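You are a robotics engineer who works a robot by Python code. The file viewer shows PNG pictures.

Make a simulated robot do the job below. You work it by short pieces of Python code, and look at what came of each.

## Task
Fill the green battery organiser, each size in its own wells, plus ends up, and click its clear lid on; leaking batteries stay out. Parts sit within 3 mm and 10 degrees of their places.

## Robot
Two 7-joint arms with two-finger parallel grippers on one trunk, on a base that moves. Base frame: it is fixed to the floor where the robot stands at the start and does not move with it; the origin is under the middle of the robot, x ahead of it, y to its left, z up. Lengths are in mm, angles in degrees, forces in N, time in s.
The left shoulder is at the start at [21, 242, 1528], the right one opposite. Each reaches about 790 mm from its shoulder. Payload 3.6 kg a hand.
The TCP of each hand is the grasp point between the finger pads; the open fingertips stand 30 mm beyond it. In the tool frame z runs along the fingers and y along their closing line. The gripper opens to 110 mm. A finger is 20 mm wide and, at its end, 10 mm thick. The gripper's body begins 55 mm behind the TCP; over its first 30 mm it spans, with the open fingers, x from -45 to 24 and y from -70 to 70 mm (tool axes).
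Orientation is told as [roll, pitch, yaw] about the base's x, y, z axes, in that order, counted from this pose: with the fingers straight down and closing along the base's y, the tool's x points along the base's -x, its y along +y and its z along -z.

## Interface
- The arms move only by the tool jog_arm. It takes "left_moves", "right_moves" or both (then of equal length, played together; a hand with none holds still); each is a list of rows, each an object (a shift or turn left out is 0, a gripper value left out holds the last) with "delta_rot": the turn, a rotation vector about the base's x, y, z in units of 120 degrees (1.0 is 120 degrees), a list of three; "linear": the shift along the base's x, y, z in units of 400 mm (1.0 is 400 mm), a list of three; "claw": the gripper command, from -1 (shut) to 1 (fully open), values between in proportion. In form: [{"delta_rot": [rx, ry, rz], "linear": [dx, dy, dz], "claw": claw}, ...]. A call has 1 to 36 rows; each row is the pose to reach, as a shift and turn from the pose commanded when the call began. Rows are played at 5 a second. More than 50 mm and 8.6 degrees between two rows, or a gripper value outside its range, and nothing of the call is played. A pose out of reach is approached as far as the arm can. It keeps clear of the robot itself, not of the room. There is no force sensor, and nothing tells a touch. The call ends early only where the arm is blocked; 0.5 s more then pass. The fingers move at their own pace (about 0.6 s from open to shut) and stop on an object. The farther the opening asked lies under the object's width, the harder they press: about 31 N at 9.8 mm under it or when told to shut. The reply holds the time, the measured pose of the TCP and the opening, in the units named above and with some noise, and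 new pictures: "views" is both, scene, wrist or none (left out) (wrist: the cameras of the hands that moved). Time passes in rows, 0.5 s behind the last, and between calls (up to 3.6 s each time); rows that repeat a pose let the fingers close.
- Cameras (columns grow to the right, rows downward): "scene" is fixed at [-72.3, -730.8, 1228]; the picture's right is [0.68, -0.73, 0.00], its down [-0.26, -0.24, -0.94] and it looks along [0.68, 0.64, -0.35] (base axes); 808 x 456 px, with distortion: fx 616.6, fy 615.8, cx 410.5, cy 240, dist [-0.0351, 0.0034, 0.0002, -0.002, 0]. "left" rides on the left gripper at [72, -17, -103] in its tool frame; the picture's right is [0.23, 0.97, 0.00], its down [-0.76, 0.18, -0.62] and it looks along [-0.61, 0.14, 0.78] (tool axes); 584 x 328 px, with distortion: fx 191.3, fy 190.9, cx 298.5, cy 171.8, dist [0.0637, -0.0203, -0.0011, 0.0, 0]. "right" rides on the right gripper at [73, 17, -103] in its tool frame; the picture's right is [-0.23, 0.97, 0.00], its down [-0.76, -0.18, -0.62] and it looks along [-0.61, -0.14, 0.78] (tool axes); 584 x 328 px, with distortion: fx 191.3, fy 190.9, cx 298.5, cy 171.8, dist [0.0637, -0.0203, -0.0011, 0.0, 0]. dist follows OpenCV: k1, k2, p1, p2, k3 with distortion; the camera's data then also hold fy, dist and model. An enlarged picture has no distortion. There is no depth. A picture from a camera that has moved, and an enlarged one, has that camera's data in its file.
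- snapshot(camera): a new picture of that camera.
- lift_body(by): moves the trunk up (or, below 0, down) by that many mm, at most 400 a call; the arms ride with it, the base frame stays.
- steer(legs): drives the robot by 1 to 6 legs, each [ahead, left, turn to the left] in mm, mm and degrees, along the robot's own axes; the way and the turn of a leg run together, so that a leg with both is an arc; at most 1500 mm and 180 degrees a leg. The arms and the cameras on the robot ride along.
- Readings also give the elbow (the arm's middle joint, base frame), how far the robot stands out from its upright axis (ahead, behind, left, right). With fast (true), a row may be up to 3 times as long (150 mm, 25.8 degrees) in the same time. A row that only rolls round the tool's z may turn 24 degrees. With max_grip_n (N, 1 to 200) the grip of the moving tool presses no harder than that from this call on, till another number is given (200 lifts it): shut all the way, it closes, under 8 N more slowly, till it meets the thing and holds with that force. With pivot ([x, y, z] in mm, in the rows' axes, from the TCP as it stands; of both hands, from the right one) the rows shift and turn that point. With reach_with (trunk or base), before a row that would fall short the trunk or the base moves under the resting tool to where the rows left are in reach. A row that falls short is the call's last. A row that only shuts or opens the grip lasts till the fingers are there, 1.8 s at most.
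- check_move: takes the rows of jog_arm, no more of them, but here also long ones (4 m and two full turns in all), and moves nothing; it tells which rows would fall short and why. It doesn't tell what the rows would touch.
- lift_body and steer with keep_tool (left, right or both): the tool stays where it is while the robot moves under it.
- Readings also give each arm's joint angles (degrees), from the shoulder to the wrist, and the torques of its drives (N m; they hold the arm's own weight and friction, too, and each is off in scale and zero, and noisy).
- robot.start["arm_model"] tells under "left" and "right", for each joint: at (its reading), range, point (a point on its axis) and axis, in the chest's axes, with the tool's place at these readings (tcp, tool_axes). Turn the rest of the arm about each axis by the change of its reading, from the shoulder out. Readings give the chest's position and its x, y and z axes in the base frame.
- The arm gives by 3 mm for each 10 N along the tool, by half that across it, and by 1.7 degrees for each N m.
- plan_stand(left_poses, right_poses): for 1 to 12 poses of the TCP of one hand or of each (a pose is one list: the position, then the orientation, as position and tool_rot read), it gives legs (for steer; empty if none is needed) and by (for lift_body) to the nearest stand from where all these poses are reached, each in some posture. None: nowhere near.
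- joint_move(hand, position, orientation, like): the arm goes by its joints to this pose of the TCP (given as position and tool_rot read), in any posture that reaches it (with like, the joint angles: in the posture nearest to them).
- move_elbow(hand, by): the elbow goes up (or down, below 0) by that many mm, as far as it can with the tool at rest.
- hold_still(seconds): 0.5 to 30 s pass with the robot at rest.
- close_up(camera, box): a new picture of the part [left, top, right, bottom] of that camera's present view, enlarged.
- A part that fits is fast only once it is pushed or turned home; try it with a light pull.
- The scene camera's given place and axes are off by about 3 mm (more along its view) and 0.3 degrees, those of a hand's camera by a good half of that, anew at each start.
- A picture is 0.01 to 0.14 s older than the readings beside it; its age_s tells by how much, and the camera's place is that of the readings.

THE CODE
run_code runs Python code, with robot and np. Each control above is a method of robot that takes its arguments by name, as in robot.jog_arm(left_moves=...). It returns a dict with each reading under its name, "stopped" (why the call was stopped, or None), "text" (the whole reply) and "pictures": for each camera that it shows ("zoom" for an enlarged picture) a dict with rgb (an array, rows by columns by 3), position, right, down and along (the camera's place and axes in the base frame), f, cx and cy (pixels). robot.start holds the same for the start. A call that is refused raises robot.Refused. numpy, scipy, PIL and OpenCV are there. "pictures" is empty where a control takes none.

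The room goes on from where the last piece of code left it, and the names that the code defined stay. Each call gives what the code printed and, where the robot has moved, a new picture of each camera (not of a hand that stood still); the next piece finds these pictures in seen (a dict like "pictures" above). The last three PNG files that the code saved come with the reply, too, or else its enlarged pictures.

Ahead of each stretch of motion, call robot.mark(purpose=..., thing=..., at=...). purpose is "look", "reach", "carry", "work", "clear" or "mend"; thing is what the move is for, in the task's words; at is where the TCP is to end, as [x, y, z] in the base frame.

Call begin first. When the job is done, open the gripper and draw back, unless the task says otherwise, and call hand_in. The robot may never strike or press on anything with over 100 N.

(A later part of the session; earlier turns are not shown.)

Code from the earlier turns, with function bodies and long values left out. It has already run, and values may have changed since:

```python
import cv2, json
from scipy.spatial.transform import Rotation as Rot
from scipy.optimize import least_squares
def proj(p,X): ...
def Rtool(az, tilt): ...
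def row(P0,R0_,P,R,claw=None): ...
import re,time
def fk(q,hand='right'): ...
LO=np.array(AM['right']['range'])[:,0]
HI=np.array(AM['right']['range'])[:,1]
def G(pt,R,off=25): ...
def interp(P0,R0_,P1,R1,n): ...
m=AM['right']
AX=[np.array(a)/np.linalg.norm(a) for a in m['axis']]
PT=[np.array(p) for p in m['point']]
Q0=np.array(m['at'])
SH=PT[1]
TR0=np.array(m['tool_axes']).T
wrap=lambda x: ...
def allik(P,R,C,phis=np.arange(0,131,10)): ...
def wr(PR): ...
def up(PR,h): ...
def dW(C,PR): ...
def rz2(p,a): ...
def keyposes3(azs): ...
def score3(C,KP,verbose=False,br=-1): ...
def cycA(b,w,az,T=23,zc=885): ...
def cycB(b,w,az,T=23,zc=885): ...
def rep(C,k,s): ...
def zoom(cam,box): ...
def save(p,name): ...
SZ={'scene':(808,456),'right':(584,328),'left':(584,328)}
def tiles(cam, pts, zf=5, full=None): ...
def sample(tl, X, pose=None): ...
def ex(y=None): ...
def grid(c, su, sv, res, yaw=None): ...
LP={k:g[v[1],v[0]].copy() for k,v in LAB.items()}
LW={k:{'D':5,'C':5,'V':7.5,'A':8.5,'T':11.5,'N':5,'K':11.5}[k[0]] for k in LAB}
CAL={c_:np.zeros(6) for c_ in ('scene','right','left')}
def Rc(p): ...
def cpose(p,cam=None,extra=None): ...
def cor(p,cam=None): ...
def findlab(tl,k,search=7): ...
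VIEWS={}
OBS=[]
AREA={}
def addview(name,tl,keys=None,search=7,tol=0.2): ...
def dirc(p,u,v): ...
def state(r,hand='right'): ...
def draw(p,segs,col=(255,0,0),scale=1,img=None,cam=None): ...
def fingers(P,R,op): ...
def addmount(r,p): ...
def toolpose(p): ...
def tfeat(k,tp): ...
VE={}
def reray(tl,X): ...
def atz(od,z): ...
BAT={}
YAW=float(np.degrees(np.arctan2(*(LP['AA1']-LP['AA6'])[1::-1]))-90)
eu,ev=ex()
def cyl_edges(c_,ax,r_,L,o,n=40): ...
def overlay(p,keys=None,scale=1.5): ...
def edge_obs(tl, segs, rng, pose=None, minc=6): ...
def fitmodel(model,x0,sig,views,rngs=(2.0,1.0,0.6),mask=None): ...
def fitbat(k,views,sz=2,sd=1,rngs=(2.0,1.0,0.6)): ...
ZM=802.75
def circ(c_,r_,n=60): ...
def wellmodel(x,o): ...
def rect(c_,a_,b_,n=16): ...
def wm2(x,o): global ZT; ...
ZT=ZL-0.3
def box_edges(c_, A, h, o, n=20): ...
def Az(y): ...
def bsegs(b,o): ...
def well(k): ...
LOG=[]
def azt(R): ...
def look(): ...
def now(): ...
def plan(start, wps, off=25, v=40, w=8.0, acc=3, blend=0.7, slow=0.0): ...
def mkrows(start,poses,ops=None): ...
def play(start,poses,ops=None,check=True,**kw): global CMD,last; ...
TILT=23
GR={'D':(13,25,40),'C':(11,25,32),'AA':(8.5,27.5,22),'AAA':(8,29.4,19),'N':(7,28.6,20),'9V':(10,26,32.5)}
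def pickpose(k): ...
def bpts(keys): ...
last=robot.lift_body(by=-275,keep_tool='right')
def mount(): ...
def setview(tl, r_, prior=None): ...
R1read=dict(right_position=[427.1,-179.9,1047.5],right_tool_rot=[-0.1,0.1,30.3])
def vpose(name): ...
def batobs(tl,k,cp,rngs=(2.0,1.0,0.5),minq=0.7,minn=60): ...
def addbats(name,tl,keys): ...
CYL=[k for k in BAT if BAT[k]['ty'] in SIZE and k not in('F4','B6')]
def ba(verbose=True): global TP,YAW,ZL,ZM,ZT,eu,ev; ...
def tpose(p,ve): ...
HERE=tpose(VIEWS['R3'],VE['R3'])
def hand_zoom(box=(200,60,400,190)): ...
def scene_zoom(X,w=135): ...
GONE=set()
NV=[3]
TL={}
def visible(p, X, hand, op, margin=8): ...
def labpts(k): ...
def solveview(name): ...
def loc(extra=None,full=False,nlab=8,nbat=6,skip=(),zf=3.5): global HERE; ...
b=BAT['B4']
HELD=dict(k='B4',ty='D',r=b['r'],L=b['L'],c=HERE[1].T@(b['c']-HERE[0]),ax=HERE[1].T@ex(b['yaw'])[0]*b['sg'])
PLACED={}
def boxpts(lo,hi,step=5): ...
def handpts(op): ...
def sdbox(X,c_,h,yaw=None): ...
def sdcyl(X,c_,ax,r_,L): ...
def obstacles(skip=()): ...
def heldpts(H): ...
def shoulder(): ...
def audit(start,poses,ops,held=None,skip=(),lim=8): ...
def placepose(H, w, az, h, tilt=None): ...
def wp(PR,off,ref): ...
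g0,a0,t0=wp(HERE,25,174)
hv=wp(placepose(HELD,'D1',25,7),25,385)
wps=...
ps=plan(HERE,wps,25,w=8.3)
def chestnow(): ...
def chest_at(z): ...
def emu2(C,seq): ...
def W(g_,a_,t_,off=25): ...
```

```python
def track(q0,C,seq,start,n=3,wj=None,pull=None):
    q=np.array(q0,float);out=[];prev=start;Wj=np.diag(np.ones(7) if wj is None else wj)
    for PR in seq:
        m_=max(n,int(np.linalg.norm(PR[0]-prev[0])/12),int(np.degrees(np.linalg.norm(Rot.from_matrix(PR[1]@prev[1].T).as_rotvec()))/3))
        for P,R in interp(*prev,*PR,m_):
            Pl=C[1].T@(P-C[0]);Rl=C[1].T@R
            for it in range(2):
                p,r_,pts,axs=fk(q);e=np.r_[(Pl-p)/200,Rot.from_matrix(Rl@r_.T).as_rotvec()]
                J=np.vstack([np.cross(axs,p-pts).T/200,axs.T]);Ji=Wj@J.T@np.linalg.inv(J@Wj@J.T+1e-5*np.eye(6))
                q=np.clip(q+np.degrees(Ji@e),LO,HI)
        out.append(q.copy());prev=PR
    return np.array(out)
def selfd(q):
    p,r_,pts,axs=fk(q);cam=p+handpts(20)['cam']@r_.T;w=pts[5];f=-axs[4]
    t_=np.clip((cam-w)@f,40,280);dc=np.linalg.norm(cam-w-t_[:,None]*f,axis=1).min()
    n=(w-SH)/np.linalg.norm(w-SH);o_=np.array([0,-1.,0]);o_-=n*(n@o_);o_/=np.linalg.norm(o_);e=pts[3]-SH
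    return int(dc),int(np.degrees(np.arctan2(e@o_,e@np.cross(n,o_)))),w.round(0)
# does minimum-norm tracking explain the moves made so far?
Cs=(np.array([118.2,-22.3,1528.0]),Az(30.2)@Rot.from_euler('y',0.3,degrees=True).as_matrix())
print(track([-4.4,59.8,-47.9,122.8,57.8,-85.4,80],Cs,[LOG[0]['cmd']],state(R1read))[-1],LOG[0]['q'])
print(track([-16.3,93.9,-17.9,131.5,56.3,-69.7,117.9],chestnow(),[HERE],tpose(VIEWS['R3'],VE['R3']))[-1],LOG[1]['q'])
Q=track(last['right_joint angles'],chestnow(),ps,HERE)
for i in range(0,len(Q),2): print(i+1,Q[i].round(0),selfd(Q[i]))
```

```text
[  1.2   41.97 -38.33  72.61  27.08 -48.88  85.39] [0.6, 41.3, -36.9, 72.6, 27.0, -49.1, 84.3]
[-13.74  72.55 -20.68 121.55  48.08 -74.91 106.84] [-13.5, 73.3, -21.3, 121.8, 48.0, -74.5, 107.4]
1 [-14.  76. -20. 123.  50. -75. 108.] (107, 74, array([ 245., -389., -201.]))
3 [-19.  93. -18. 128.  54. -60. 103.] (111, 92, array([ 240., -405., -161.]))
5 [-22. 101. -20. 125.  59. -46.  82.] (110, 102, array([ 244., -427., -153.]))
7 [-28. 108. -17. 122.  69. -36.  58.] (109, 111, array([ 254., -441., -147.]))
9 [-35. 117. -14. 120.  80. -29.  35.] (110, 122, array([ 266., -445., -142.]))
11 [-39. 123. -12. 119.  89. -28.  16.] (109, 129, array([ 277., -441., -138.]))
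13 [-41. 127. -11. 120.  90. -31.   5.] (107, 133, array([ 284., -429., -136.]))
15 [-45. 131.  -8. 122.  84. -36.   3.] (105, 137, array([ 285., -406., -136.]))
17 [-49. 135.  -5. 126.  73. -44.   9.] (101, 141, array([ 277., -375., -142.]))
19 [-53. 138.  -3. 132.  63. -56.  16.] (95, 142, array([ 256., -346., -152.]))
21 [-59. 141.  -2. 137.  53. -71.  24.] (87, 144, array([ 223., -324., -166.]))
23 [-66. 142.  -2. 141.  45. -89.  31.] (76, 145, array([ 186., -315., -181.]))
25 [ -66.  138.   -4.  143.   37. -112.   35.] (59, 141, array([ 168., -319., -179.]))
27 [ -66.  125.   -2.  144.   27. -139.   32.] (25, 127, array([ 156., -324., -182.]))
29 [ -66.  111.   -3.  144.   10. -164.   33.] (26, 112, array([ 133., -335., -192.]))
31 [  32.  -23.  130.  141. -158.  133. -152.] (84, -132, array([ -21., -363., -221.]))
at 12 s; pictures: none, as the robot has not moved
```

```python
KX=[np.array([[0,-a_[2],a_[1]],[a_[2],0,-a_[0]],[-a_[1],a_[0],0]]) for a_ in AX];KX2=[k_@k_ for k_ in KX];TCP0=np.array(m['tcp']);TR0n=Rot.from_matrix(TR0).as_matrix()
def bfk(Q):
    n=len(Q);R=np.broadcast_to(np.eye(3),(n,3,3));t=np.zeros((n,3));pts=np.empty((n,7,3));axs=np.empty((n,7,3));th=np.radians(Q-Q0);s_,c_=np.sin(th),1-np.cos(th)
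    for i in range(7):
        pts[:,i]=R@PT[i]+t;axs[:,i]=R@AX[i]
        R=R@(np.eye(3)+s_[:,i,None,None]*KX[i]+c_[:,i,None,None]*KX2[i]);t=pts[:,i]-R@PT[i]
    return R@TCP0+t,R@TR0n,pts,axs
def bR(az,tl):
    a_,t_=np.radians(az),np.radians(tl);ca,sa,ct,st=np.cos(a_),np.sin(a_),np.cos(t_),np.sin(t_)
    return np.stack([np.stack([ca*ct,sa*ct,st],-1),np.stack([sa,-ca,0*sa],-1),np.stack([ca*st,sa*st,-ct],-1)],-1)
CAMP=np.array([[x,y,z] for x in(66,100) for y in(2,34) for z in(-126,-94)],float)
def btrack(q0,C,P,R):
    n,T=P.shape[:2];Q=np.tile(np.array(q0,float),(n,1));Pl=(P-C[0])@C[1];Rl=C[1].T@R;out=np.empty((n,T,7));err=np.zeros((n,T));dc=np.zeros((n,T));el=np.zeros((n,T,3));Wc=np.zeros((n,T,3))
    for i in range(T):
        for it in range(2):
            p,r_,pts,axs=bfk(Q);E=Rl[:,i]@r_.transpose(0,2,1)
            e=np.concatenate([(Pl[:,i]-p)/200,0.5*np.stack([E[:,2,1]-E[:,1,2],E[:,0,2]-E[:,2,0],E[:,1,0]-E[:,0,1]],1)],1)
            Jt=np.concatenate([np.cross(axs,p[:,None]-pts)/200,axs],2)
            dq=(Jt@np.linalg.solve(Jt.transpose(0,2,1)@Jt+1e-4*np.eye(6),e[...,None]))[...,0]
            Q=Q+np.clip(np.degrees(dq),-25,25)
        out[:,i]=Q;err[:,i]=np.linalg.norm(e,axis=1);cam=p[:,None]+CAMP@r_.transpose(0,2,1)-pts[:,5,None];f=-axs[:,4,None]
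        dc[:,i]=np.linalg.norm(cam-np.clip((cam*f).sum(2),40,280)[...,None]*f,axis=2).min(1);el[:,i]=pts[:,3];Wc[:,i]=pts[:,5]
    return out,err,dc,el,Wc
def swivel(el,Wc):
    n=Wc-SH;n=n/np.linalg.norm(n,axis=-1,keepdims=True);o_=np.array([0,-1.,0])-n*(-n[...,1:2]);o_/=np.linalg.norm(o_,axis=-1,keepdims=True);e=el-SH
    return np.degrees(np.arctan2((e*o_).sum(-1),(e*np.cross(n,o_)).sum(-1)))
def bpath(K,T=36):
    # K: n x m x 5 waypoints -> evenly sampled, rounded path
    n,m_,_=K.shape;d=np.diff(K,axis=1);L=np.maximum(np.linalg.norm(d[...,:3],axis=2)/40,np.hypot(d[...,3],d[...,4])/8)+1e-3;L=np.c_[np.zeros(n),np.cumsum(L,1)]
    s=np.linspace(0,1,T+1)[None]*L[:,-1:];idx=np.clip((s[:,:,None]>=L[:,None,:]).sum(2)-1,0,m_-2);r_=np.arange(n)[:,None]
    f=(s-L[r_,idx])/(L[r_,idx+1]-L[r_,idx]);return K[r_,idx]+f[...,None]*d[r_,idx],L[:,-1]
def sim(q0,C,wps,off=25,T=60):
    D,L=bpath(np.array([[np.r_[w_[0],w_[1],w_[2]] for w_ in wps]]),T);R=bR(D[...,3],D[...,4]);P=D[...,:3]-off*R[...,2]
    Q,err,dc,el,Wc=btrack(q0,C,P,R);mg=np.minimum(Q-LO,HI-Q)[0]
    return Q[0,-1],dict(rows=int(L[0]),marg=mg.min(0).round(0).astype(int).tolist(),cam=int(dc.min()),sw=swivel(el,Wc)[0,::10].round(0).astype(int).tolist(),jump=int(np.abs(np.diff(Q[0],axis=0)).max()*T/L[0]))
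def q_at(C,PR,ph):
    res,d=allik(*PR,C,[ph]);c_=[q for _,q,mg,_ in res if q[5]<0 and q[2]<60 and q[2]>-120];return c_[0]
for z in (1254,1300,1320):
  C=chest_at(z)
  for ph in (20,35,50,70):
    q=q_at(C,HERE,ph)
    for nm,mid in (('tilt first',[([580,-240,880],200,30),([570,-230,884],290,45),([545,-220,884],355,55)]),('plain',[([590,-245,878],270,5),([560,-235,884],355,50)]),('neg',[([590,-235,878],270,-15),([590,-235,878],350,-5),([555,-225,884],355,50)])):
        qq,info=sim(q,C,[(g0,a0,t0),(g0+[0,0,45],a0,t0)]+mid+[([500,-205,884],378,66),(hv[0]+[0,0,8],hv[1],hv[2]),hv])
        print(z,ph,nm,qq.round(0),info)
```

```text
1254 20 tilt first [  24.   68. -118.  132.   71. -242.   82.] {'rows': 32, 'marg': [47, 52, 29, 4, 21, -81, 81], 'cam': 3, 'sw': [20, 43, 64, 77, 90, 95, 100], 'jump': 12}
1254 20 plain [-25.  68. -62. 132. -49. -92. -36.] {'rows': 30, 'marg': [40, 52, 85, 3, 69, 31, 96], 'cam': 52, 'sw': [20, 33, 48, 58, 61, 79, 80], 'jump': 14}
1254 20 neg [-59.  44. -17. 132. -71. -54. -55.] {'rows': 35, 'marg': [6, 52, 123, 1, 60, 51, 89], 'cam': 75, 'sw': [20, 32, 44, 55, 56, 38, 46], 'jump': 18}
1254 35 tilt first [  21.   68. -115.  132.   71. -244.   83.] {'rows': 32, 'marg': [44, 65, 32, 4, 24, -82, 83], 'cam': 3, 'sw': [35, 57, 66, 77, 89, 94, 99], 'jump': 12}
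1254 35 plain [-20.  69. -69. 132. -47. -95. -34.] {'rows': 30, 'marg': [39, 65, 78, 3, 70, 37, 86], 'cam': 56, 'sw': [35, 49, 63, 68, 69, 81, 82], 'jump': 13}
1254 35 neg [-48.  59. -35. 132. -59. -75. -46.] {'rows': 35, 'marg': [16, 65, 112, 1, 60, 63, 86], 'cam': 85, 'sw': [35, 47, 59, 73, 72, 57, 65], 'jump': 16}
1254 50 tilt first [  19.   69. -113.  132.   72. -245.   83.] {'rows': 32, 'marg': [41, 72, 34, 4, 26, -83, 76], 'cam': 3, 'sw': [50, 68, 68, 78, 89, 93, 98], 'jump': 11}
1254 50 plain [-16.  69. -73. 132. -45. -97. -33.] {'rows': 30, 'marg': [30, 61, 74, 3, 71, 39, 76], 'cam': 57, 'sw': [50, 66, 85, 74, 72, 83, 84], 'jump': 14}
1254 50 neg [-129.  126.   27.  132.    3. -151.   14.] {'rows': 35, 'marg': [-63, 21, 119, 1, 59, 13, 76], 'cam': 39, 'sw': [50, 63, 72, 89, 97, 109, 122], 'jump': 18}
1254 70 tilt first [  18.   69. -112.  132.   72. -246.   83.] {'rows': 32, 'marg': [45, 61, 35, 4, 27, -83, 60], 'cam': 3, 'sw': [70, 74, 70, 78, 89, 93, 98], 'jump': 13}
1254 70 plain [-126.  130.   23.  132.   49. -197.   60.] {'rows': 30, 'marg': [-60, -17, 124, 3, 89, -33, 61], 'cam': 4, 'sw': [70, 110, 151, 163, 163, 168, 126], 'jump': 26}
1254 70 neg [-125.  132.   21.  132.   42. -187.   52.] {'rows': 35, 'marg': [-59, -15, 124, 1, 110, -23, 60], 'cam': 6, 'sw': [70, 112, 136, 152, 160, 161, 129], 'jump': 21}
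1300 20 tilt first [  -5.   65.  -84.  122.   77. -262.   92.] {'rows': 32, 'marg': [48, 52, 63, 14, 35, -98, 77], 'cam': 2, 'sw': [20, 36, 56, 68, 74, 82, 87], 'jump': 12}
1300 20 plain [-17.  63. -70. 122. -48. -91. -32.] {'rows': 30, 'marg': [45, 52, 77, 12, 78, 42, 101], 'cam': 61, 'sw': [20, 34, 49, 57, 62, 77, 81], 'jump': 12}
1300 20 neg [-45.  51. -33. 122. -66. -66. -45.] {'rows': 35, 'marg': [19, 52, 114, 10, 67, 64, 86], 'cam': 83, 'sw': [20, 36, 51, 59, 60, 49, 58], 'jump': 16}
1300 35 tilt first [ -12.   64.  -76.  122.   78. -266.   93.] {'rows': 32, 'marg': [45, 64, 71, 14, 39, -102, 77], 'cam': 3, 'sw': [35, 52, 60, 69, 71, 79, 84], 'jump': 12}
1300 35 plain [-13.  64. -75. 122. -46. -94. -30.] {'rows': 30, 'marg': [42, 64, 72, 12, 77, 45, 89], 'cam': 63, 'sw': [35, 52, 63, 65, 68, 79, 83], 'jump': 12}
1300 35 neg [-36.  57. -46. 122. -59. -76. -40.] {'rows': 35, 'marg': [29, 64, 101, 10, 66, 72, 86], 'cam': 91, 'sw': [35, 53, 70, 70, 68, 61, 68], 'jump': 14}
1300 50 tilt first [ -18.   63.  -68.  122.   78. -270.   94.] {'rows': 32, 'marg': [46, 72, 79, 14, 40, -106, 77], 'cam': 4, 'sw': [50, 63, 64, 71, 65, 74, 80], 'jump': 13}
1300 50 plain [ -9.  64. -79. 122. -45. -96. -29.] {'rows': 30, 'marg': [41, 71, 68, 12, 77, 47, 78], 'cam': 64, 'sw': [50, 70, 73, 70, 71, 81, 85], 'jump': 12}
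1300 50 neg [-33.  59. -50. 122. -57. -79. -39.] {'rows': 35, 'marg': [27, 58, 97, 10, 66, 73, 78], 'cam': 92, 'sw': [50, 74, 85, 73, 70, 65, 70], 'jump': 14}
1300 70 tilt first [  23.   62. -118.  122.  -27. -116.  -14.] {'rows': 32, 'marg': [59, 69, 29, 14, 42, -5, 63], 'cam': 6, 'sw': [70, 73, 69, 74, 72, 92, 103], 'jump': 15}
1300 70 plain [  -3.   65.  -86.  122.  -42. -100.  -27.] {'rows': 30, 'marg': [59, 63, 61, 12, 77, 50, 63], 'cam': 65, 'sw': [70, 84, 81, 76, 76, 84, 88], 'jump': 12}
1300 70 neg [-22.  62. -64. 122. -50. -88. -34.] {'rows': 35, 'marg': [44, 57, 83, 10, 65, 68, 63], 'cam': 87, 'sw': [70, 88, 89, 80, 77, 75, 78], 'jump': 14}
1320 20 tilt first [ -17.   61.  -70.  117.   78. -271.   97.] {'rows': 32, 'marg': [48, 52, 77, 18, 41, -107, 75], 'cam': 3, 'sw': [20, 34, 52, 63, 62, 74, 80], 'jump': 11}
1320 20 plain [-15.  61. -72. 117. -48. -90. -30.] {'rows': 30, 'marg': [45, 52, 75, 16, 81, 46, 102], 'cam': 64, 'sw': [20, 35, 49, 56, 63, 76, 81], 'jump': 12}
1320 20 neg [-40.  51. -38. 117. -65. -67. -42.] {'rows': 35, 'marg': [24, 52, 109, 14, 69, 68, 84], 'cam': 85, 'sw': [20, 37, 53, 59, 60, 52, 60], 'jump': 15}
1320 35 tilt first [ -25.   59.  -59.  117.   78. -277.   98.] {'rows': 32, 'marg': [41, 62, 88, 18, 45, -113, 74], 'cam': 4, 'sw': [35, 50, 58, 65, 51, 67, 74], 'jump': 19}
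1320 35 plain [-10.  62. -77. 117. -46. -93. -29.] {'rows': 30, 'marg': [43, 63, 70, 16, 80, 49, 91], 'cam': 66, 'sw': [35, 52, 62, 64, 68, 79, 84], 'jump': 12}
1320 35 neg [-32.  56. -49. 117. -59. -76. -38.] {'rows': 35, 'marg': [32, 63, 98, 14, 68, 74, 84], 'cam': 93, 'sw': [35, 55, 71, 68, 67, 62, 68], 'jump': 14}
1320 50 tilt first [  21.   60. -115.  117.  -28. -114.  -13.] {'rows': 32, 'marg': [48, 71, 32, 18, 45, -3, 78], 'cam': 7, 'sw': [50, 61, 62, 68, 70, 91, 102], 'jump': 13}
1320 50 plain [ -7.  62. -82. 117. -44. -96. -27.] {'rows': 30, 'marg': [46, 73, 65, 16, 80, 51, 79], 'cam': 67, 'sw': [50, 69, 71, 69, 72, 81, 86], 'jump': 11}
1320 50 neg [-27.  58. -57. 117. -55. -82. -35.] {'rows': 35, 'marg': [39, 65, 90, 14, 68, 74, 79], 'cam': 90, 'sw': [50, 73, 81, 73, 71, 68, 73], 'jump': 14}
1320 70 tilt first [  27.   58. -123.  117.  -23. -119.   -8.] {'rows': 32, 'marg': [63, 71, 24, 18, 45, 7, 63], 'cam': 12, 'sw': [70, 73, 70, 74, 78, 95, 107], 'jump': 12}
1320 70 plain [   2.   62.  -92.  117.  -40. -101.  -23.] {'rows': 30, 'marg': [63, 66, 55, 16, 80, 54, 64], 'cam': 68, 'sw': [70, 82, 80, 77, 78, 85, 91], 'jump': 12}
1320 70 neg [-13.  61. -74. 117. -48. -91. -30.] {'rows': 35, 'marg': [52, 61, 73, 14, 67, 68, 64], 'cam': 84, 'sw': [70, 84, 86, 80, 78, 78, 82], 'jump': 14}
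at 12 s; pictures: none, as the robot has not moved
```

```python
robot.mark(purpose='carry',thing='D battery',at=(HERE[0]+[0,0,55]).tolist())
last=robot.lift_body(by=55);CMD=None;print(last['text'])
LOG.append(dict(cmd=None,read=state(last),q=last['right_joint angles']))
loc(extra=HERE[0]+[0,0,55]+heldpts(HELD)@HERE[1].T,full=True)
print(HERE[0],azt(HERE[1]),shoulder())
a=scene_zoom(HERE[0]-[0,0,30],170)
def heldsegs(H,PR,o):
    P,R=PR
    if H['ty']=='9V':
        a_=H['ax'];y_=np.array([0,1.,0]);return box_edges(P+R@H['c'],R@np.stack([a_,y_,np.cross(a_,y_)],1),H['h'],o)
    return cyl_edges(P+R@H['c'],R@H['ax'],H['r'],H['L'],o)
save(draw(a,heldsegs(HELD,HERE,cpose(a)['position'])+fingers(*HERE,34.2)),'a.png')
```

```text
clock: 13.2
left_position: [427.7, 129.8, 927.9]
left_tool_rot: [0.1, 0.0, 30.1]
left_opening: 109.8
left_joint angles: [58.4, 9.2, -85.8, 96.1, 91.8, -111.9, 121.6]
left_joint torques: [14.11, -2.22, 5.7, 3.38, 0.07, -0.07, 0.03]
left_elbow: [241.4, 351.8, 1129.8]
right_position: [608.6, -237.5, 897.6]
right_tool_rot: [0.1, -22.9, -5.7]
right_opening: 32.9
right_joint angles: [-15.0, 68.2, -16.8, 120.0, 50.5, -78.3, 102.2]
right_joint torques: [4.08, 10.5, 5.92, 3.04, -0.32, -0.16, 0.04]
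right_elbow: [405.6, -467.2, 1180.1]
trunk travel left (down, up): [-421.0, 342.0]
robot x, y, heading: [113.8, -24.4, 30.2]
stands out: [407.0, 320.0, 315.0, 605.0]
chest position: [136.4, -14.0, 1307.6]
chest axes: [[0.8636, 0.5003, -0.0622], [-0.5012, 0.8653, 0.0004], [0.054, 0.0308, 0.9981]]
scene [ 0.97 -0.68 -0.62  0.31 -0.03  0.23] sd [0.91 0.6  1.25 0.03 0.06 0.03]
right [ 2.34 -0.1   2.42  0.09  0.13 -0.09] sd [0.12 0.32 0.46 0.06 0.05 0.05]
ZL,ZM [820.91 803.65] D1 [ 431.5  -174.5   820.91] yaw -5.7 sd [0.56 0.57 0.42 0.33] tool [ 23.67 -63.95  25.29  46.06  55.9    9.74  30.06]
R1 25 rms 0.06 max 0.16 [ 0.14 -0.56 -0.56  0.05 -0.06  0.09]
R0 19 rms 0.04 max 0.06 [ 0.32 -0.11  0.4  -0.03  0.02 -0.03]
R2 4 rms 0.06 max 0.08 [ 0.48 -0.   -0.49  0.01  0.03  0.  ]
R3 4 rms 0.05 max 0.08 [ 0.26  0.41 -0.17 -0.01  0.01  0.01]
R4 4 rms 0.07 max 0.1 [-0.12 -0.09  0.79 -0.    0.01 -0.04]
R5 6 rms 0.04 max 0.06 [-0.63  0.18  0.28 -0.01 -0.01 -0.03]
R5 5 tiles ['B5', 'B2', 'B1', 'B7', 'B9', 'B10'] res [0.11 0.03 0.01 0.01 0.03 0.11] ve [-0.63  0.18  0.28 -0.01 -0.01 -0.03] sd [0.24 0.22 0.17]
[ 610.07 -238.42  898.36] (np.float64(174.37289908383298), np.float64(-22.86903498519965)) [ 274.42 -213.02 1306.58]
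at 13 s; pictures: scene, right, left, a.png
```

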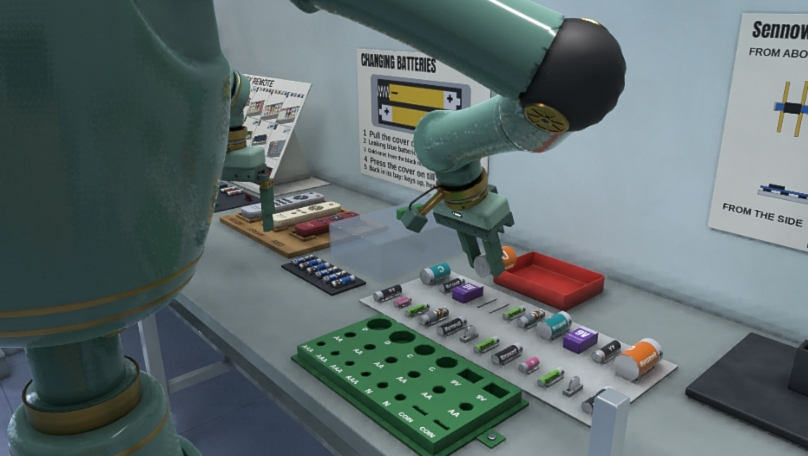

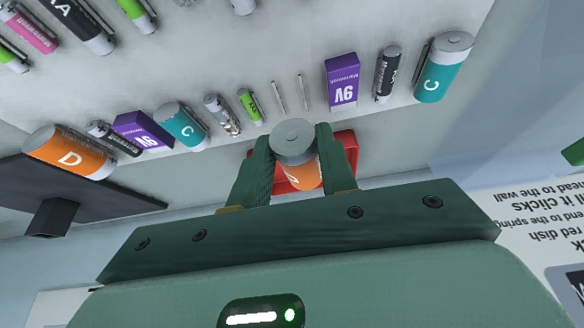

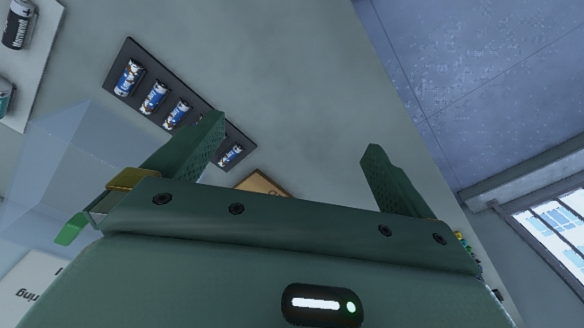

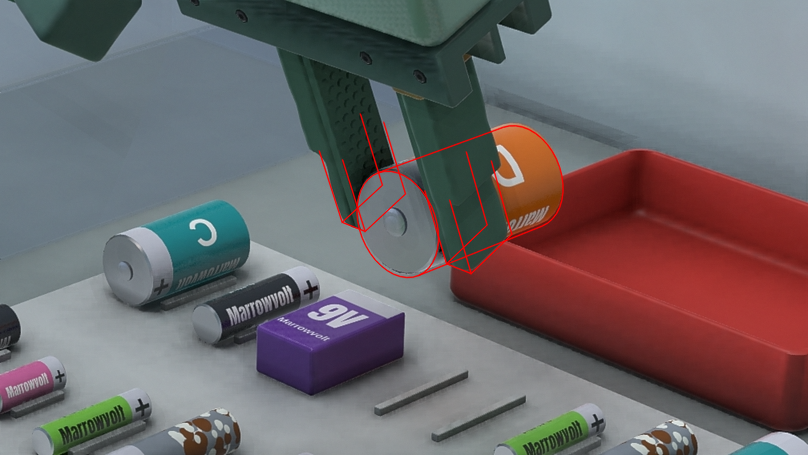

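```python
from scipy.ndimage import grey_dilation
HX,HY=np.meshgrid(np.arange(150,950,2.),np.arange(-750,350,2.),indexing='ij')
def heightmap(dil=5):
    X=np.c_[HX.ravel(),HY.ravel(),0*HX.ravel()];H=np.where(X@eu>np.array([338,0,0])@eu-10,ZM,600.)
    def add(c_,hu,hv,top,yaw=None):
        Y=np.abs((X-c_)@Az(YAW if yaw is None else yaw));s=(Y[:,0]<hu)&(Y[:,1]<hv);H[s]=np.maximum(H[s],top)
    oc=(well('D1')+well('V2'))/2-eu*44.5+ev*1.8;add(oc,71,131,ZT)
    add([778,-240,0],90,110,832);add([331,-580,0],32,32,960);add([712,10,0],140,80,890);add([428,130,0],55,80,1300,30);add([740,-680,0],130,130,880);add([930,-200,0],55,900,2000)
    for k,b in BAT.items():
        if k in GONE: continue
        if b['ty']=='coin': add(b['c'],11,2,b['c'][2]+10)
        else: add(b['c'],b['L']/2+2,b['r'],b['c'][2]+(8.8 if b['ty']=='9V' else b['r']))
    for w,(ty,r_,L,zb) in PLACED.items(): add(well(w),*((9,13.5) if ty=='9V' else (2,10) if ty=='coin' else (r_,r_)),zb+L+2)
    return grey_dilation(H.reshape(HX.shape),size=(2*(dil//2)+1,)*2)
def keypts(op,held):
    pts=[[x,s*y,z] for x in(-10,10) for y in(op/2,op/2+11) for z in(30,10,-15,-45) for s in(1,-1)]
    pts+=[[x,y,z] for x in(-45,25) for y in np.linspace(-64,64,9) for z in(-55,-100)]+[[x,y,z] for x in(66,100) for y in(0,18,36) for z in(-126,-90)]
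    pts+=[[46*np.cos(a_),46*np.sin(a_),z] for a_ in np.arange(0,6.2,0.785) for z in(-140,-190,-235)]
    pts=np.array(pts,float)
    if held is not None: hp=heldpts(held).reshape(8,-1,3);pts=np.vstack([pts,hp[[0,3,7],::2].reshape(-1,3)])
    return pts
def optimise(start,head,tail,guess,off,op,held=None,sw=72,seed=0,iters=22,pop=160,gap=8,q0=None,C=None,verbose=True):
    C=C or chestnow();q0=last['right_joint angles'] if q0 is None else q0;Hm=heightmap();kp=keypts(op,held);rng=np.random.default_rng(seed)
    V=lambda ws:np.array([np.r_[w_[0],w_[1],w_[2]] for w_ in ws]).reshape(-1,5)
    k0=V([wp(start,off,(head+guess)[0][1])]+head);k1=V(tail);mu=V(guess);sd=np.tile([18,25,10,14,9.],(len(mu),1))
    def cost(Z,detail=False):
        n=len(Z);K=np.concatenate([np.tile(k0,(n,1,1)),Z,np.tile(k1,(n,1,1))],1);T=44
        D,L=bpath(K,T);R=bR(D[...,3],D[...,4]);P=D[...,:3]-off*R[...,2];Q,err,dc,el,Wc=btrack(q0,C,P,R)
        mg=np.minimum(Q-LO,HI-Q);mg[...,3]+=6;cj=(np.maximum(0,20-mg)**2).max(1).sum(1)*0.03+np.maximum(0,30-np.abs(Q[...,5])).max(1)**2*0.02
        cc=np.maximum(0,68-dc.min(1))**2*0.02;sp=np.abs(np.diff(Q,axis=1)).max((1,2))*T/L;cs=np.maximum(0,sp-13)**2*0.08
        s_=swivel(el,Wc);cw=((s_[:,-1]-sw)/14)**2+np.maximum(0,s_.max(1)-95)**2*0.004
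        D2,_=bpath(np.concatenate([np.tile(k0[-1:],(n,1,1)),Z,np.tile(k1[:1],(n,1,1))],1),40);R2=bR(D2[...,3],D2[...,4]);X=(D2[...,:3]-off*R2[...,2])[:,:,None]+kp@R2.transpose(0,1,3,2)
        cl=(X[...,2]-Hm[np.clip(((X[...,0]-150)/2+.5).astype(int),0,399),np.clip(((X[...,1]+750)/2+.5).astype(int),0,549)]).min(2)
        ch=np.minimum(np.maximum(0,gap-cl[:,1:-1]),40);ch=ch.max(1)*0.6+ch.mean(1)*3
        dd=np.diff(K,axis=1)/[40,40,40,8,8];u=dd/(np.linalg.norm(dd,axis=2,keepdims=True)+1e-6);turn=(1-(u[:,1:]*u[:,:-1]).sum(2)).sum(1)
        way=np.linalg.norm(np.diff(P,axis=1),axis=2).sum(1)/70
        if detail: return dict(L=L[0].round(1),marg=np.minimum(Q-LO,HI-Q)[0].min(0).astype(int).tolist(),cam=int(dc.min()),sp=int(sp[0]),sw=int(s_[0,-1]),clear=cl[0,1:-1].min().round(1),q=Q[0,-1].round(0))
        return L+way+turn*0.8+cj+cc+cs+cw+ch+np.minimum(err.max(1),0.5)*40
    best=(cost(mu[None])[0],mu)
    for it in range(iters):
        Z=mu+sd*rng.standard_normal((pop,)+mu.shape);Z[0]=best[1];c_=np.nan_to_num(cost(Z),nan=1e9);i=np.argsort(c_)[:pop//7]
        if c_[i[0]]<best[0]: best=(c_[i[0]],Z[i[0]])
        sd=0.55*sd+0.45*np.sqrt(((Z[i]-mu)**2).mean(0));mu=Z[i].mean(0)
    info=cost(best[1][None],True)
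    if verbose: print('cost',round(best[0],1),info,best[1].round(0).tolist())
    return head+[(z[:3],z[3],z[4]) for z in best[1]]+tail
t=time.time()
hv=wp(placepose(HELD,'D1',25,7),25,385)
wps=optimise(HERE,[],[(hv[0]+[0,0,6],hv[1],hv[2]),hv],[([590,-245,878],270,5),([560,-235,884],355,45),([500,-205,884],378,64)],25,33,HELD)
ps=plan(HERE,wps,25,w=8.3);w_=audit(HERE,ps,33,HELD);print(time.time()-t)
print(robot.check_move(right_moves=mkrows(HERE,ps[:36]))['text'])
```

```text
cost 33.7 {'L': np.float64(29.1), 'marg': [48, 65, 75, 13, 78, 60, 69], 'cam': 74, 'sp': 12, 'sw': 81, 'clear': np.float64(10.4), 'q': array([-16.,  62., -71., 120., -48., -91., -32.])} [[577.0, -256.0, 881.0, 286.0, 10.0], [573.0, -257.0, 878.0, 350.0, 41.0], [505.0, -216.0, 882.0, 374.0, 59.0]]
rows 31 d 306 382 close: {('held', 'org'): (7.0, 31)}
2.9369356632232666
right hand would fall short: row 25, 26, 27, 28 (row 25: the arm would meet the robot's body; short by 1.0 mm and 31.0 degrees; another posture of the arm reaches the last pose; with reach_with the robot looks for a place from which the rows are in reach)
at 13 s; pictures: scene
```

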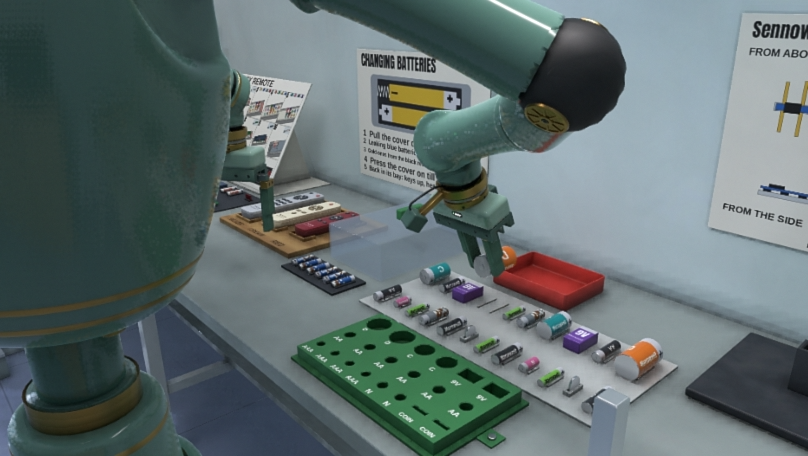

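```python
rows=mkrows(HERE,ps);print([(i+1,np.round(np.array(r_['delta_rot'])*120).tolist()) for i,r_ in enumerate(rows) if 20<i<30])
def mkrows(start,poses,ops=None):
    rows=[];prev=np.zeros(3)
    for i,(P,R) in enumerate(poses):
        o_=None if ops is None else ops[i]
        r_=row(start[0],start[1],P,R,None if o_ is None else np.clip(o_/55-1,-1,1));v=np.array(r_['delta_rot'])*120;n=np.linalg.norm(v)
        if n>90:
            v2=v*(n-360)/n
            if np.linalg.norm(v2-prev)<np.linalg.norm(v-prev): v=v2
        prev=v;r_['delta_rot']=(v/120).tolist();rows.append(r_)
    return rows
print(robot.check_move(right_moves=mkrows(HERE,ps))['text'])
Q=track(last['right_joint angles'],chestnow(),ps,HERE)
for i in range(18,len(Q)): print(i+1,Q[i].round(0),selfd(Q[i]))
```

```text
[(22, [-74.0, 21.0, 142.0]), (23, [-82.0, 18.0, 146.0]), (24, [-90.0, 14.0, 149.0]), (25, [99.0, -9.0, -149.0]), (26, [103.0, -4.0, -141.0]), (27, [106.0, 2.0, -132.0]), (28, [109.0, 8.0, -124.0]), (29, [111.0, 14.0, -116.0]), (30, [112.0, 18.0, -112.0])]
every row is in reach
19 [   3.   70.  -38.  123.   65. -103.  -19.] (72, 73, array([ 256., -350., -214.]))
20 [   2.   71.  -40.  125.   58. -103.  -23.] (74, 74, array([ 241., -341., -220.]))
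21 [   0.   71.  -42.  127.   50. -101.  -26.] (76, 75, array([ 225., -335., -228.]))
22 [ -2.  72. -45. 128.  41. -99. -30.] (79, 76, array([ 207., -332., -236.]))
23 [ -4.  74. -47. 129.  31. -95. -33.] (82, 78, array([ 188., -332., -245.]))
24 [ -6.  75. -50. 130.  20. -91. -34.] (84, 79, array([ 167., -333., -255.]))
25 [ -8.  75. -53. 130.   8. -90. -34.] (84, 80, array([ 141., -327., -267.]))
26 [-11.  73. -57. 130.  -4. -91. -34.] (84, 80, array([ 112., -319., -281.]))
27 [-13.  71. -61. 129. -17. -91. -33.] (83, 80, array([  85., -312., -297.]))
28 [-15.  69. -65. 127. -29. -91. -32.] (83, 81, array([  59., -305., -313.]))
29 [-15.  66. -69. 124. -39. -91. -32.] (83, 81, array([  37., -295., -330.]))
30 [-15.  64. -71. 121. -45. -91. -32.] (83, 81, array([  24., -287., -342.]))
31 [-15.  63. -72. 120. -47. -91. -32.] (83, 81, array([  20., -284., -348.]))
at 13 s; pictures: scene
```

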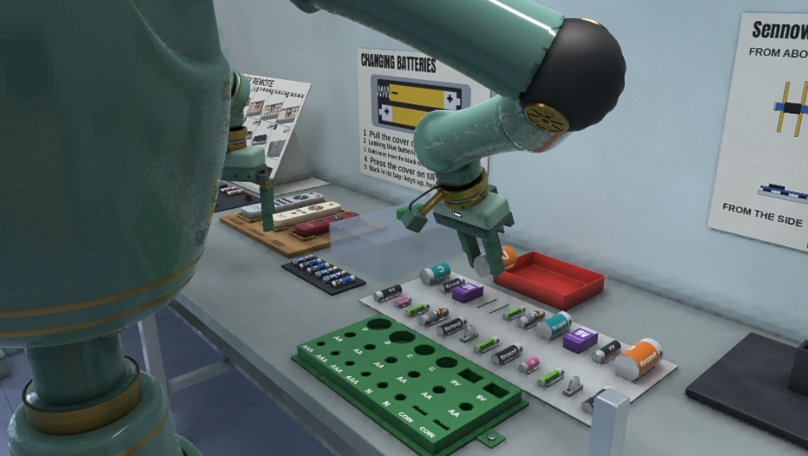

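```python
robot.mark(purpose='carry',thing='D battery',at=ps[-1][0].tolist())
try: play(HERE,ps,None,check=False)
except robot.Refused as e: print('refused',e)
else:
    aim=ps[-1]
    loc(extra=aim[0]+heldpts(HELD)@aim[1].T,full=True,skip=('D1',))
    print('hand',HERE[0]-aim[0],Rot.from_matrix(HERE[1]@aim[1].T).as_rotvec(degrees=True))
    a=scene_zoom(well('D1')+[0,0,25],135)
    save(draw(a,heldsegs(HELD,HERE,cpose(a)['position'])+[circ(well('D1'),18.7)]),'a.png')
```

```text
t 19.8 rows 31 miss [-0.98  0.77  0.63] [0.12 0.41 0.01] op 32.9 q [-15  63 -72 121 -47 -90 -32] chest z 1306.4 
scene [ 1.14 -0.78 -0.76  0.3  -0.05  0.23] sd [0.85 0.57 1.22 0.03 0.06 0.03]
right [ 2.33 -0.05  2.4   0.1   0.14 -0.1 ] sd [0.11 0.29 0.44 0.06 0.05 0.04]
ZL,ZM [820.97 803.7 ] D1 [ 431.38 -174.49  820.97] yaw -5.69 sd [0.51 0.51 0.39 0.3 ] tool [ 23.64 -63.95  25.3   46.08  55.93   9.74  30.1 ]
R0 19 rms 0.04 max 0.07 [ 0.27 -0.12  0.28 -0.03  0.02 -0.03]
R2 4 rms 0.06 max 0.08 [ 0.5  -0.03 -0.57  0.01  0.03  0.  ]
R3 4 rms 0.05 max 0.07 [ 0.27  0.39 -0.25 -0.01  0.01  0.01]
R4 4 rms 0.07 max 0.1 [-0.11 -0.12  0.69 -0.    0.01 -0.04]
R5 6 rms 0.04 max 0.06 [-0.62  0.16  0.2  -0.01 -0.01 -0.03]
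R6 6 rms 0.08 max 0.13 [ 0.3  -0.25  0.29  0.01  0.01  0.01]
R6 5 tiles ['F5', 'F7', 'F8', 'F2', 'F1', 'B5'] res [0.06 0.08 0.07 0.19 0.19 0.08] ve [ 0.3  -0.25  0.29  0.01  0.01  0.01] sd [0.27 0.24 0.23]
hand [-0.6   0.47  0.76] [0.12 0.44 0.01]
at 20 s; pictures: scene, right, a.png
```

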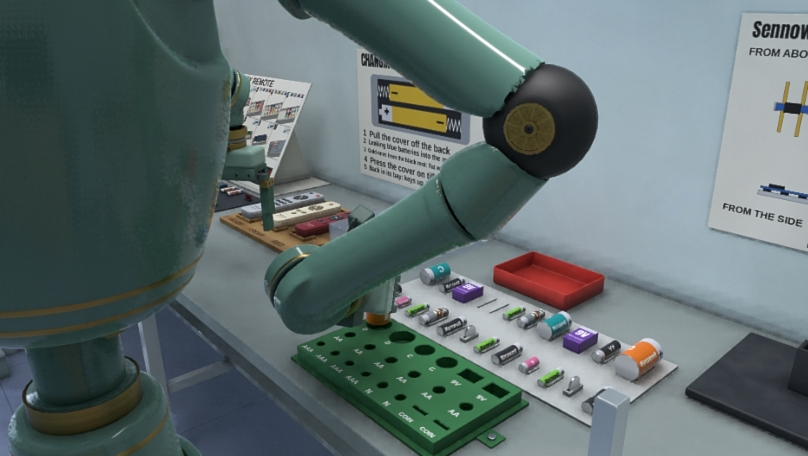

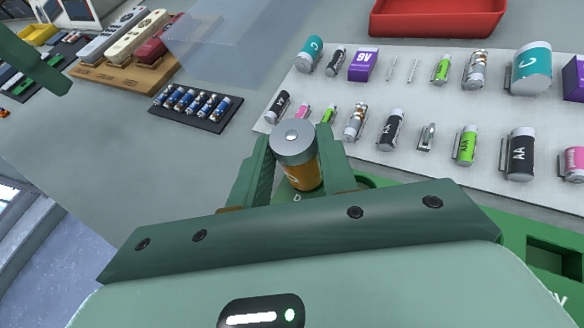

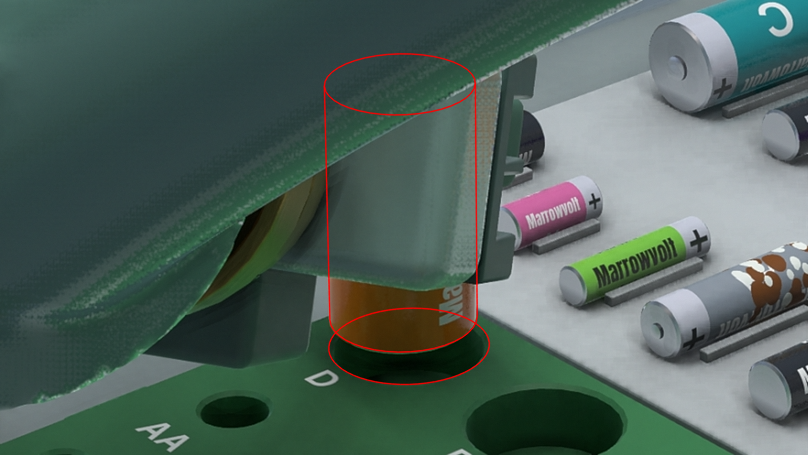

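```python
def handview(X,half=38,scale=1.5):
    p=look();uv=proj(cor(p),X)[0];w=2*half*584/328;q=zoom('right',[uv[0]-w/2,uv[1]-half,uv[0]+w/2,uv[1]+half])
    q.update({k:TL['last'][0][k] for k in('position','right','down','along')});return q
def drawv(p,segs,cp,col=(255,0,0),scale=2,img=None):
    im=np.ascontiguousarray(cv2.resize(p['rgb'],None,fx=scale,fy=scale,interpolation=cv2.INTER_CUBIC)) if img is None else img
    for s in segs:
        uv=(proj({**p,**cp},np.array(s))+0.5)*scale-0.5;cv2.polylines(im,[np.round(uv*16).astype(np.int32)],False,col,1,cv2.LINE_AA,4)
    return im
def free_of_hand(X,o,op):
    P,R=HERE;o=R.T@(o-P);T=R.T@(X-P);Z=o+(T-o)*np.linspace(0.02,1.0,80)[:,None]
    return not(((np.abs(Z[:,0])<11)&(np.abs(Z[:,1])>op/2+0.3)&(np.abs(Z[:,1])<op/2+np.where(Z[:,2]<2,17,12))&(Z[:,2]<31)&(Z[:,2]>-55))|((Z[:,0]<26)&(Z[:,0]>-46)&(np.abs(Z[:,1])<63)&(Z[:,2]<-52)&(Z[:,2]>-105))).any()
def fitheld(H,views,rngs=(1.2,0.6,0.4)):
    a_=H['ax'];y_=np.array([0,1.,0]);n_=np.cross(a_,y_);piv=H['c']+a_*(H['L']/2-GR[H['ty']][0])
    def mk(x):
        R=Rot.from_rotvec(y_*x[3]+n_*x[4],degrees=True).as_matrix();return {**H,'c':piv+R@(H['c']-piv)+x[0]*n_+x[1]*y_+x[2]*a_,'ax':R@a_}
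    x,q=fitmodel(lambda x,o:heldsegs(mk(x),HERE,o),np.zeros(5),[0.7,0.4,1.5,1.0,0.5],views,rngs,mask=lambda X,o,tl:free_of_hand(X,o,2*H['r']))
    print('held fit (n,y,axis,pitch,yaw)',x,q);return mk(x)
def footerr(H,w):
    P,R=HERE;f=P+R@(H['c']-H['ax']*H['L']/2);print('foot-well',f-well(w),'axis',np.degrees((R@H['ax'])[:2]))
h=handview(HERE[0]+HERE[1]@HELD['c'],45);cp=TL['pose']
footerr(HELD,'D1');H2=fitheld(HELD,[([h],cp)]);footerr(H2,'D1')
im=drawv(h,heldsegs(H2,HERE,cp['position']),cp);save(drawv(h,[circ(well('D1'),18.7),circ(well('D2'),18.7)],cp,(0,255,255),img=im),'a.png')
```

```text
foot-well [-0.95  0.62  7.56] axis [ 0.47 -0.19]
held fit (n,y,axis,pitch,yaw) [ 0.79 -0.24 -1.55 -1.02  0.17] (98, 0.91)
foot-well [-1.14  0.95  6.02] axis [1.46 0.1 ]
at 20 s; pictures: a.png
```

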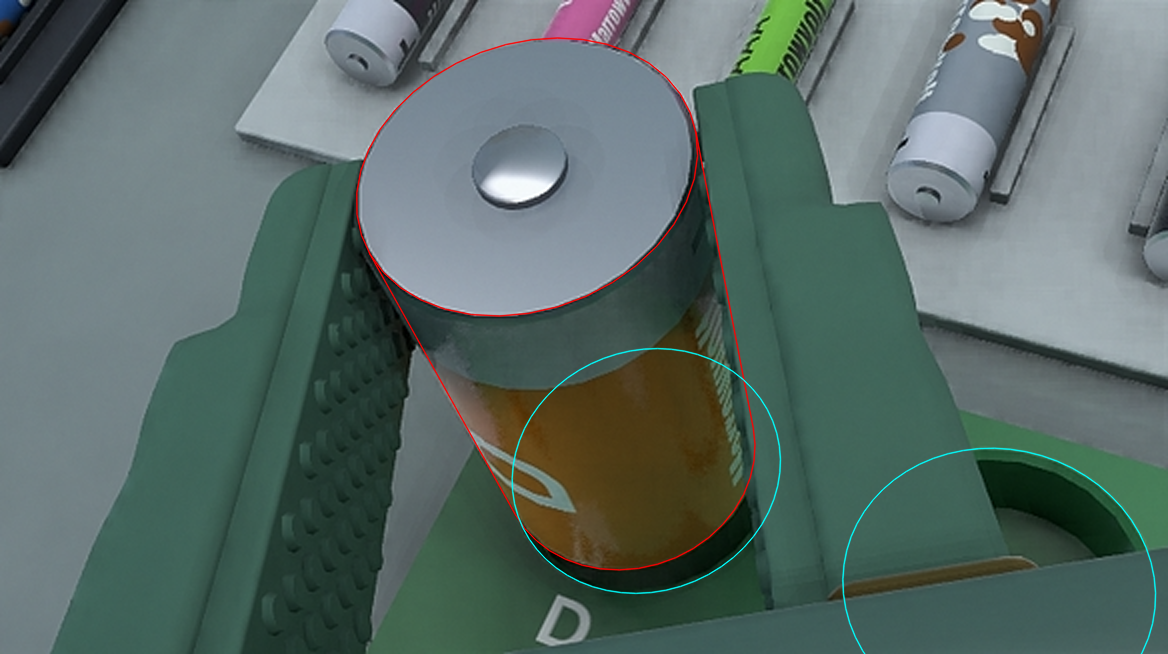

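```python
def inserts(H,w,az,hs,tilt=None): return [placepose(H,w,az,h_,tilt) for h_ in hs]
ps=inserts(HELD,'D1',25,[5,2.5,0,-2.5,-5])
robot.mark(purpose='carry',thing='D battery',at=placepose(HELD,'D1',25,-16)[0].tolist())
play(HERE,ps);aim=ps[-1]
loc(extra=aim[0]+heldpts(HELD)@aim[1].T,skip=('D1',))
print('hand',HERE[0]-aim[0],Rot.from_matrix(HERE[1]@aim[1].T).as_rotvec(degrees=True),last['right_joint torques'],LOG[-2]['tq'])
h=handview(HERE[0]+HERE[1]@HELD['c'],45);cp=TL['pose']
footerr(HELD,'D1');H2=fitheld(HELD,[([h],cp)]);footerr(H2,'D1')
im=drawv(h,heldsegs(HELD,HERE,cp['position']),cp);save(drawv(h,[circ(well('D1'),18.7),circ(well('D2'),18.7)],cp,(0,255,255),img=im),'a.png')
```

```text
t 21.9 rows 5 miss [ 0.5   1.29 -1.24] [-0.03 -0.27 -0.03] op 32.9 q [-15  61 -72 117 -48 -90 -31] chest z 1306.4 
R7 4 tiles ['F5', 'F7', 'F8', 'F2', 'F1', 'B5'] res [0.17 0.1  0.12 0.41 0.65 0.13] ve [ 0.37  0.76 -1.02 -0.02 -0.01  0.01] sd [0.27 0.24 0.26]
hand [-0.49  0.5  -0.03] [-0.07 -0.25  0.01] [-0.97, 6.95, -0.14, 3.7, -0.51, -0.8, -0.05] [0.02, 7.9, 0.57, 4.47, -0.8, -0.79, -0.04]
foot-well [-0.24  0.43 -4.95] axis [-0.25  0.07]
held fit (n,y,axis,pitch,yaw) [ 0.92 -0.22 -1.71 -0.02  0.99] (108, 0.9)
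foot-well [ 0.15  1.74 -6.66] axis [ 0.19 -0.82]
at 22 s; pictures: scene, right, a.png
```

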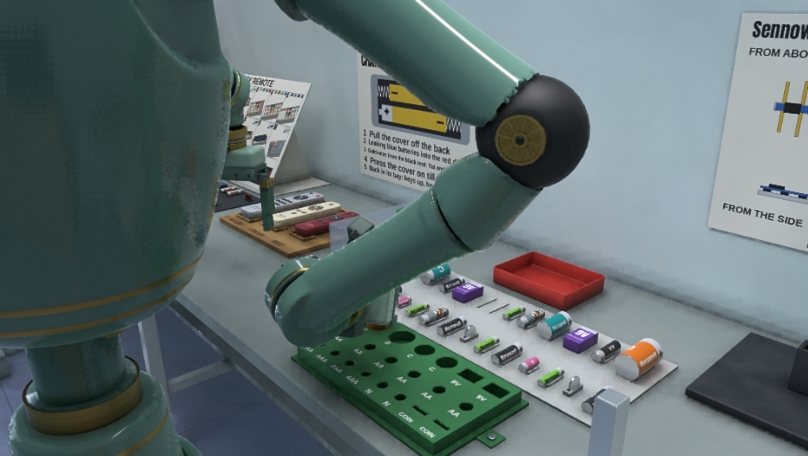

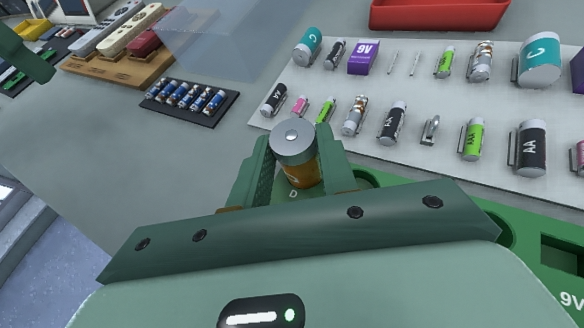

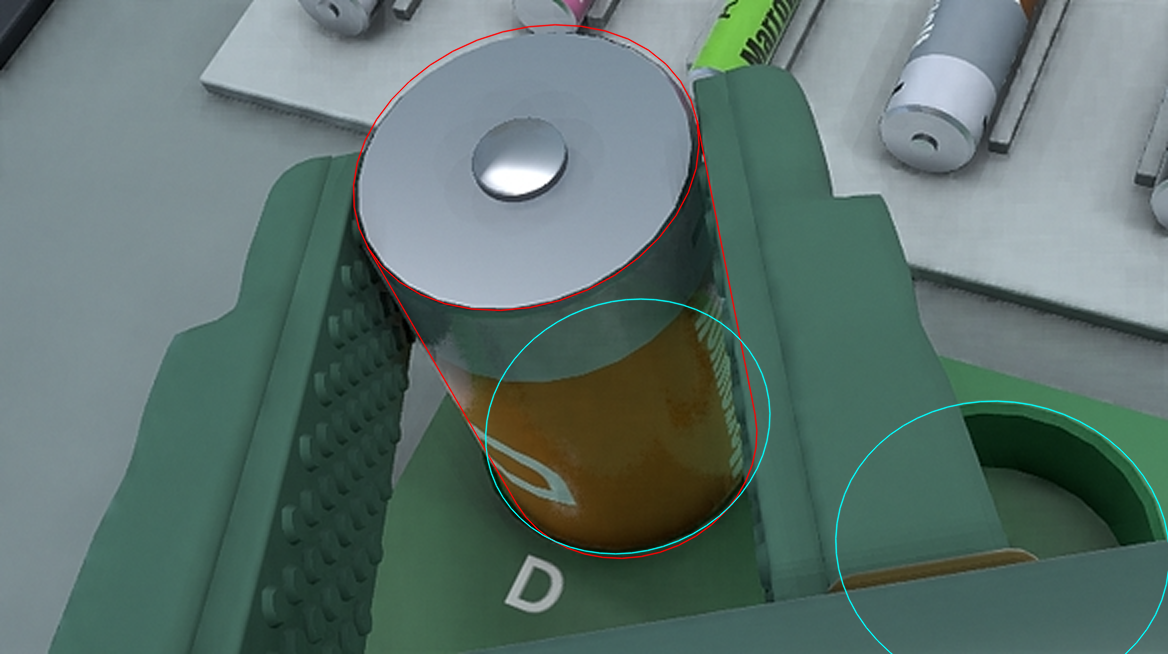

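```python
def release(w,az,hs,tilt=None,op=None):
    global HELD
    H=HELD;ps=inserts(H,w,az,hs,tilt);op=op or GR[H['ty']][2]
    play(HERE,ps+[ps[-1]]*2,[0]*(len(ps)+1)+[op])
    PLACED[w]=(H['ty'],H['r'],H['L'],ZT-DEPTH[H['ty']]);HELD=None;return ps[-1]
DEPTH={'D':16,'C':16,'AA':16,'AAA':16,'9V':16,'N':16,'coin':10}
NAME={'D':'D battery','C':'C battery','AA':'AA battery','AAA':'AAA battery','N':'N battery','9V':'9V battery','coin':'coin cell'}
aim=release('D1',25,[-8,-12,-15,-16])
loc(skip=('D1',),extra=np.vstack([circ(well('D1')+[0,0,43],17),circ(well('D1'),18)]))
print('hand',HERE[0]-aim[0])
h=handview(well('D1')+[0,0,25],45);cp=TL['pose']
save(drawv(h,cyl_edges(well('D1')+[0,0,-16+29.6],np.array([0,0,1.]),17.1,59.2,cp['position']),cp),'a.png')
def plan_reach(k,hov=18,rise=36,tilt=TILT,prev_op=None,**kw):
    gp,az,off,op=pickpose(k);g0,a0,t0=wp(HERE,off,0);B=BAT[k]['sg']<0
    head=[(g0+[0,0,rise]-HERE[1][:,2]*3,a0,t0)];zc=max(g0[2]+rise,880);tail=[(gp+[0,0,max(42,hov+14)],az,-tilt),(gp+[0,0,hov],az,-tilt)]
    ym=(g0[1]+gp[1])/2
    guess=[([500,g0[1]*0.7+gp[1]*0.3,zc+5],a0*0.6,60),([560,min(ym,-250),zc],-10,40),([580,min(ym,-250),zc-5],-90,5)] if B else [([500,g0[1]*0.7+gp[1]*0.3,zc+5],a0*0.6,60),([560,min(ym,-240),zc],0,35)]
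    wps=optimise(HERE,head,tail,guess,off,max(op,last['right_opening']),None,**kw)
    ps=plan(HERE,wps,off,w=8.3);o0=last['right_opening'];ops=[o0 if i<5 else op for i in range(len(ps))]
    audit(HERE,ps,ops,lim=6);return ps,ops
ps,ops=plan_reach('B10',hov=22,tilt=TILT)
print(robot.check_move(right_moves=mkrows(HERE,ps))['text'])
```

```text
t 23.4 rows 6 miss [-0.36 -2.45 -0.88] [-0.14  0.22  0.04] op 40.3 q [-15  60 -72 115 -49 -89 -30] chest z 1306.4 
R8 4 tiles ['F5', 'F7', 'F3', 'F8', 'F2', 'F1'] res [0.1  0.23 0.18 0.1  0.13 0.09] ve [-0.45  0.22 -0.29 -0.01 -0.   -0.02] sd [0.25 0.23 0.21]
hand [-0.82 -1.52 -0.75]
cost 26.0 {'L': np.float64(15.6), 'marg': [49, 64, 75, 12, 35, 66, 18], 'cam': 86, 'sp': 15, 'sw': 68, 'clear': np.float64(11.3), 'q': array([  25.,   69.,  -50.,   40.,  126.,  -97., -154.])} [[536.0, -201.0, 889.0, 19.0, 51.0], [662.0, -296.0, 844.0, -14.0, 4.0]]
rows 17 d 302 583 close: {('finger', 'D1'): (-2.9, 2)}
every row is in reach
at 23 s; pictures: scene, right, a.png
```

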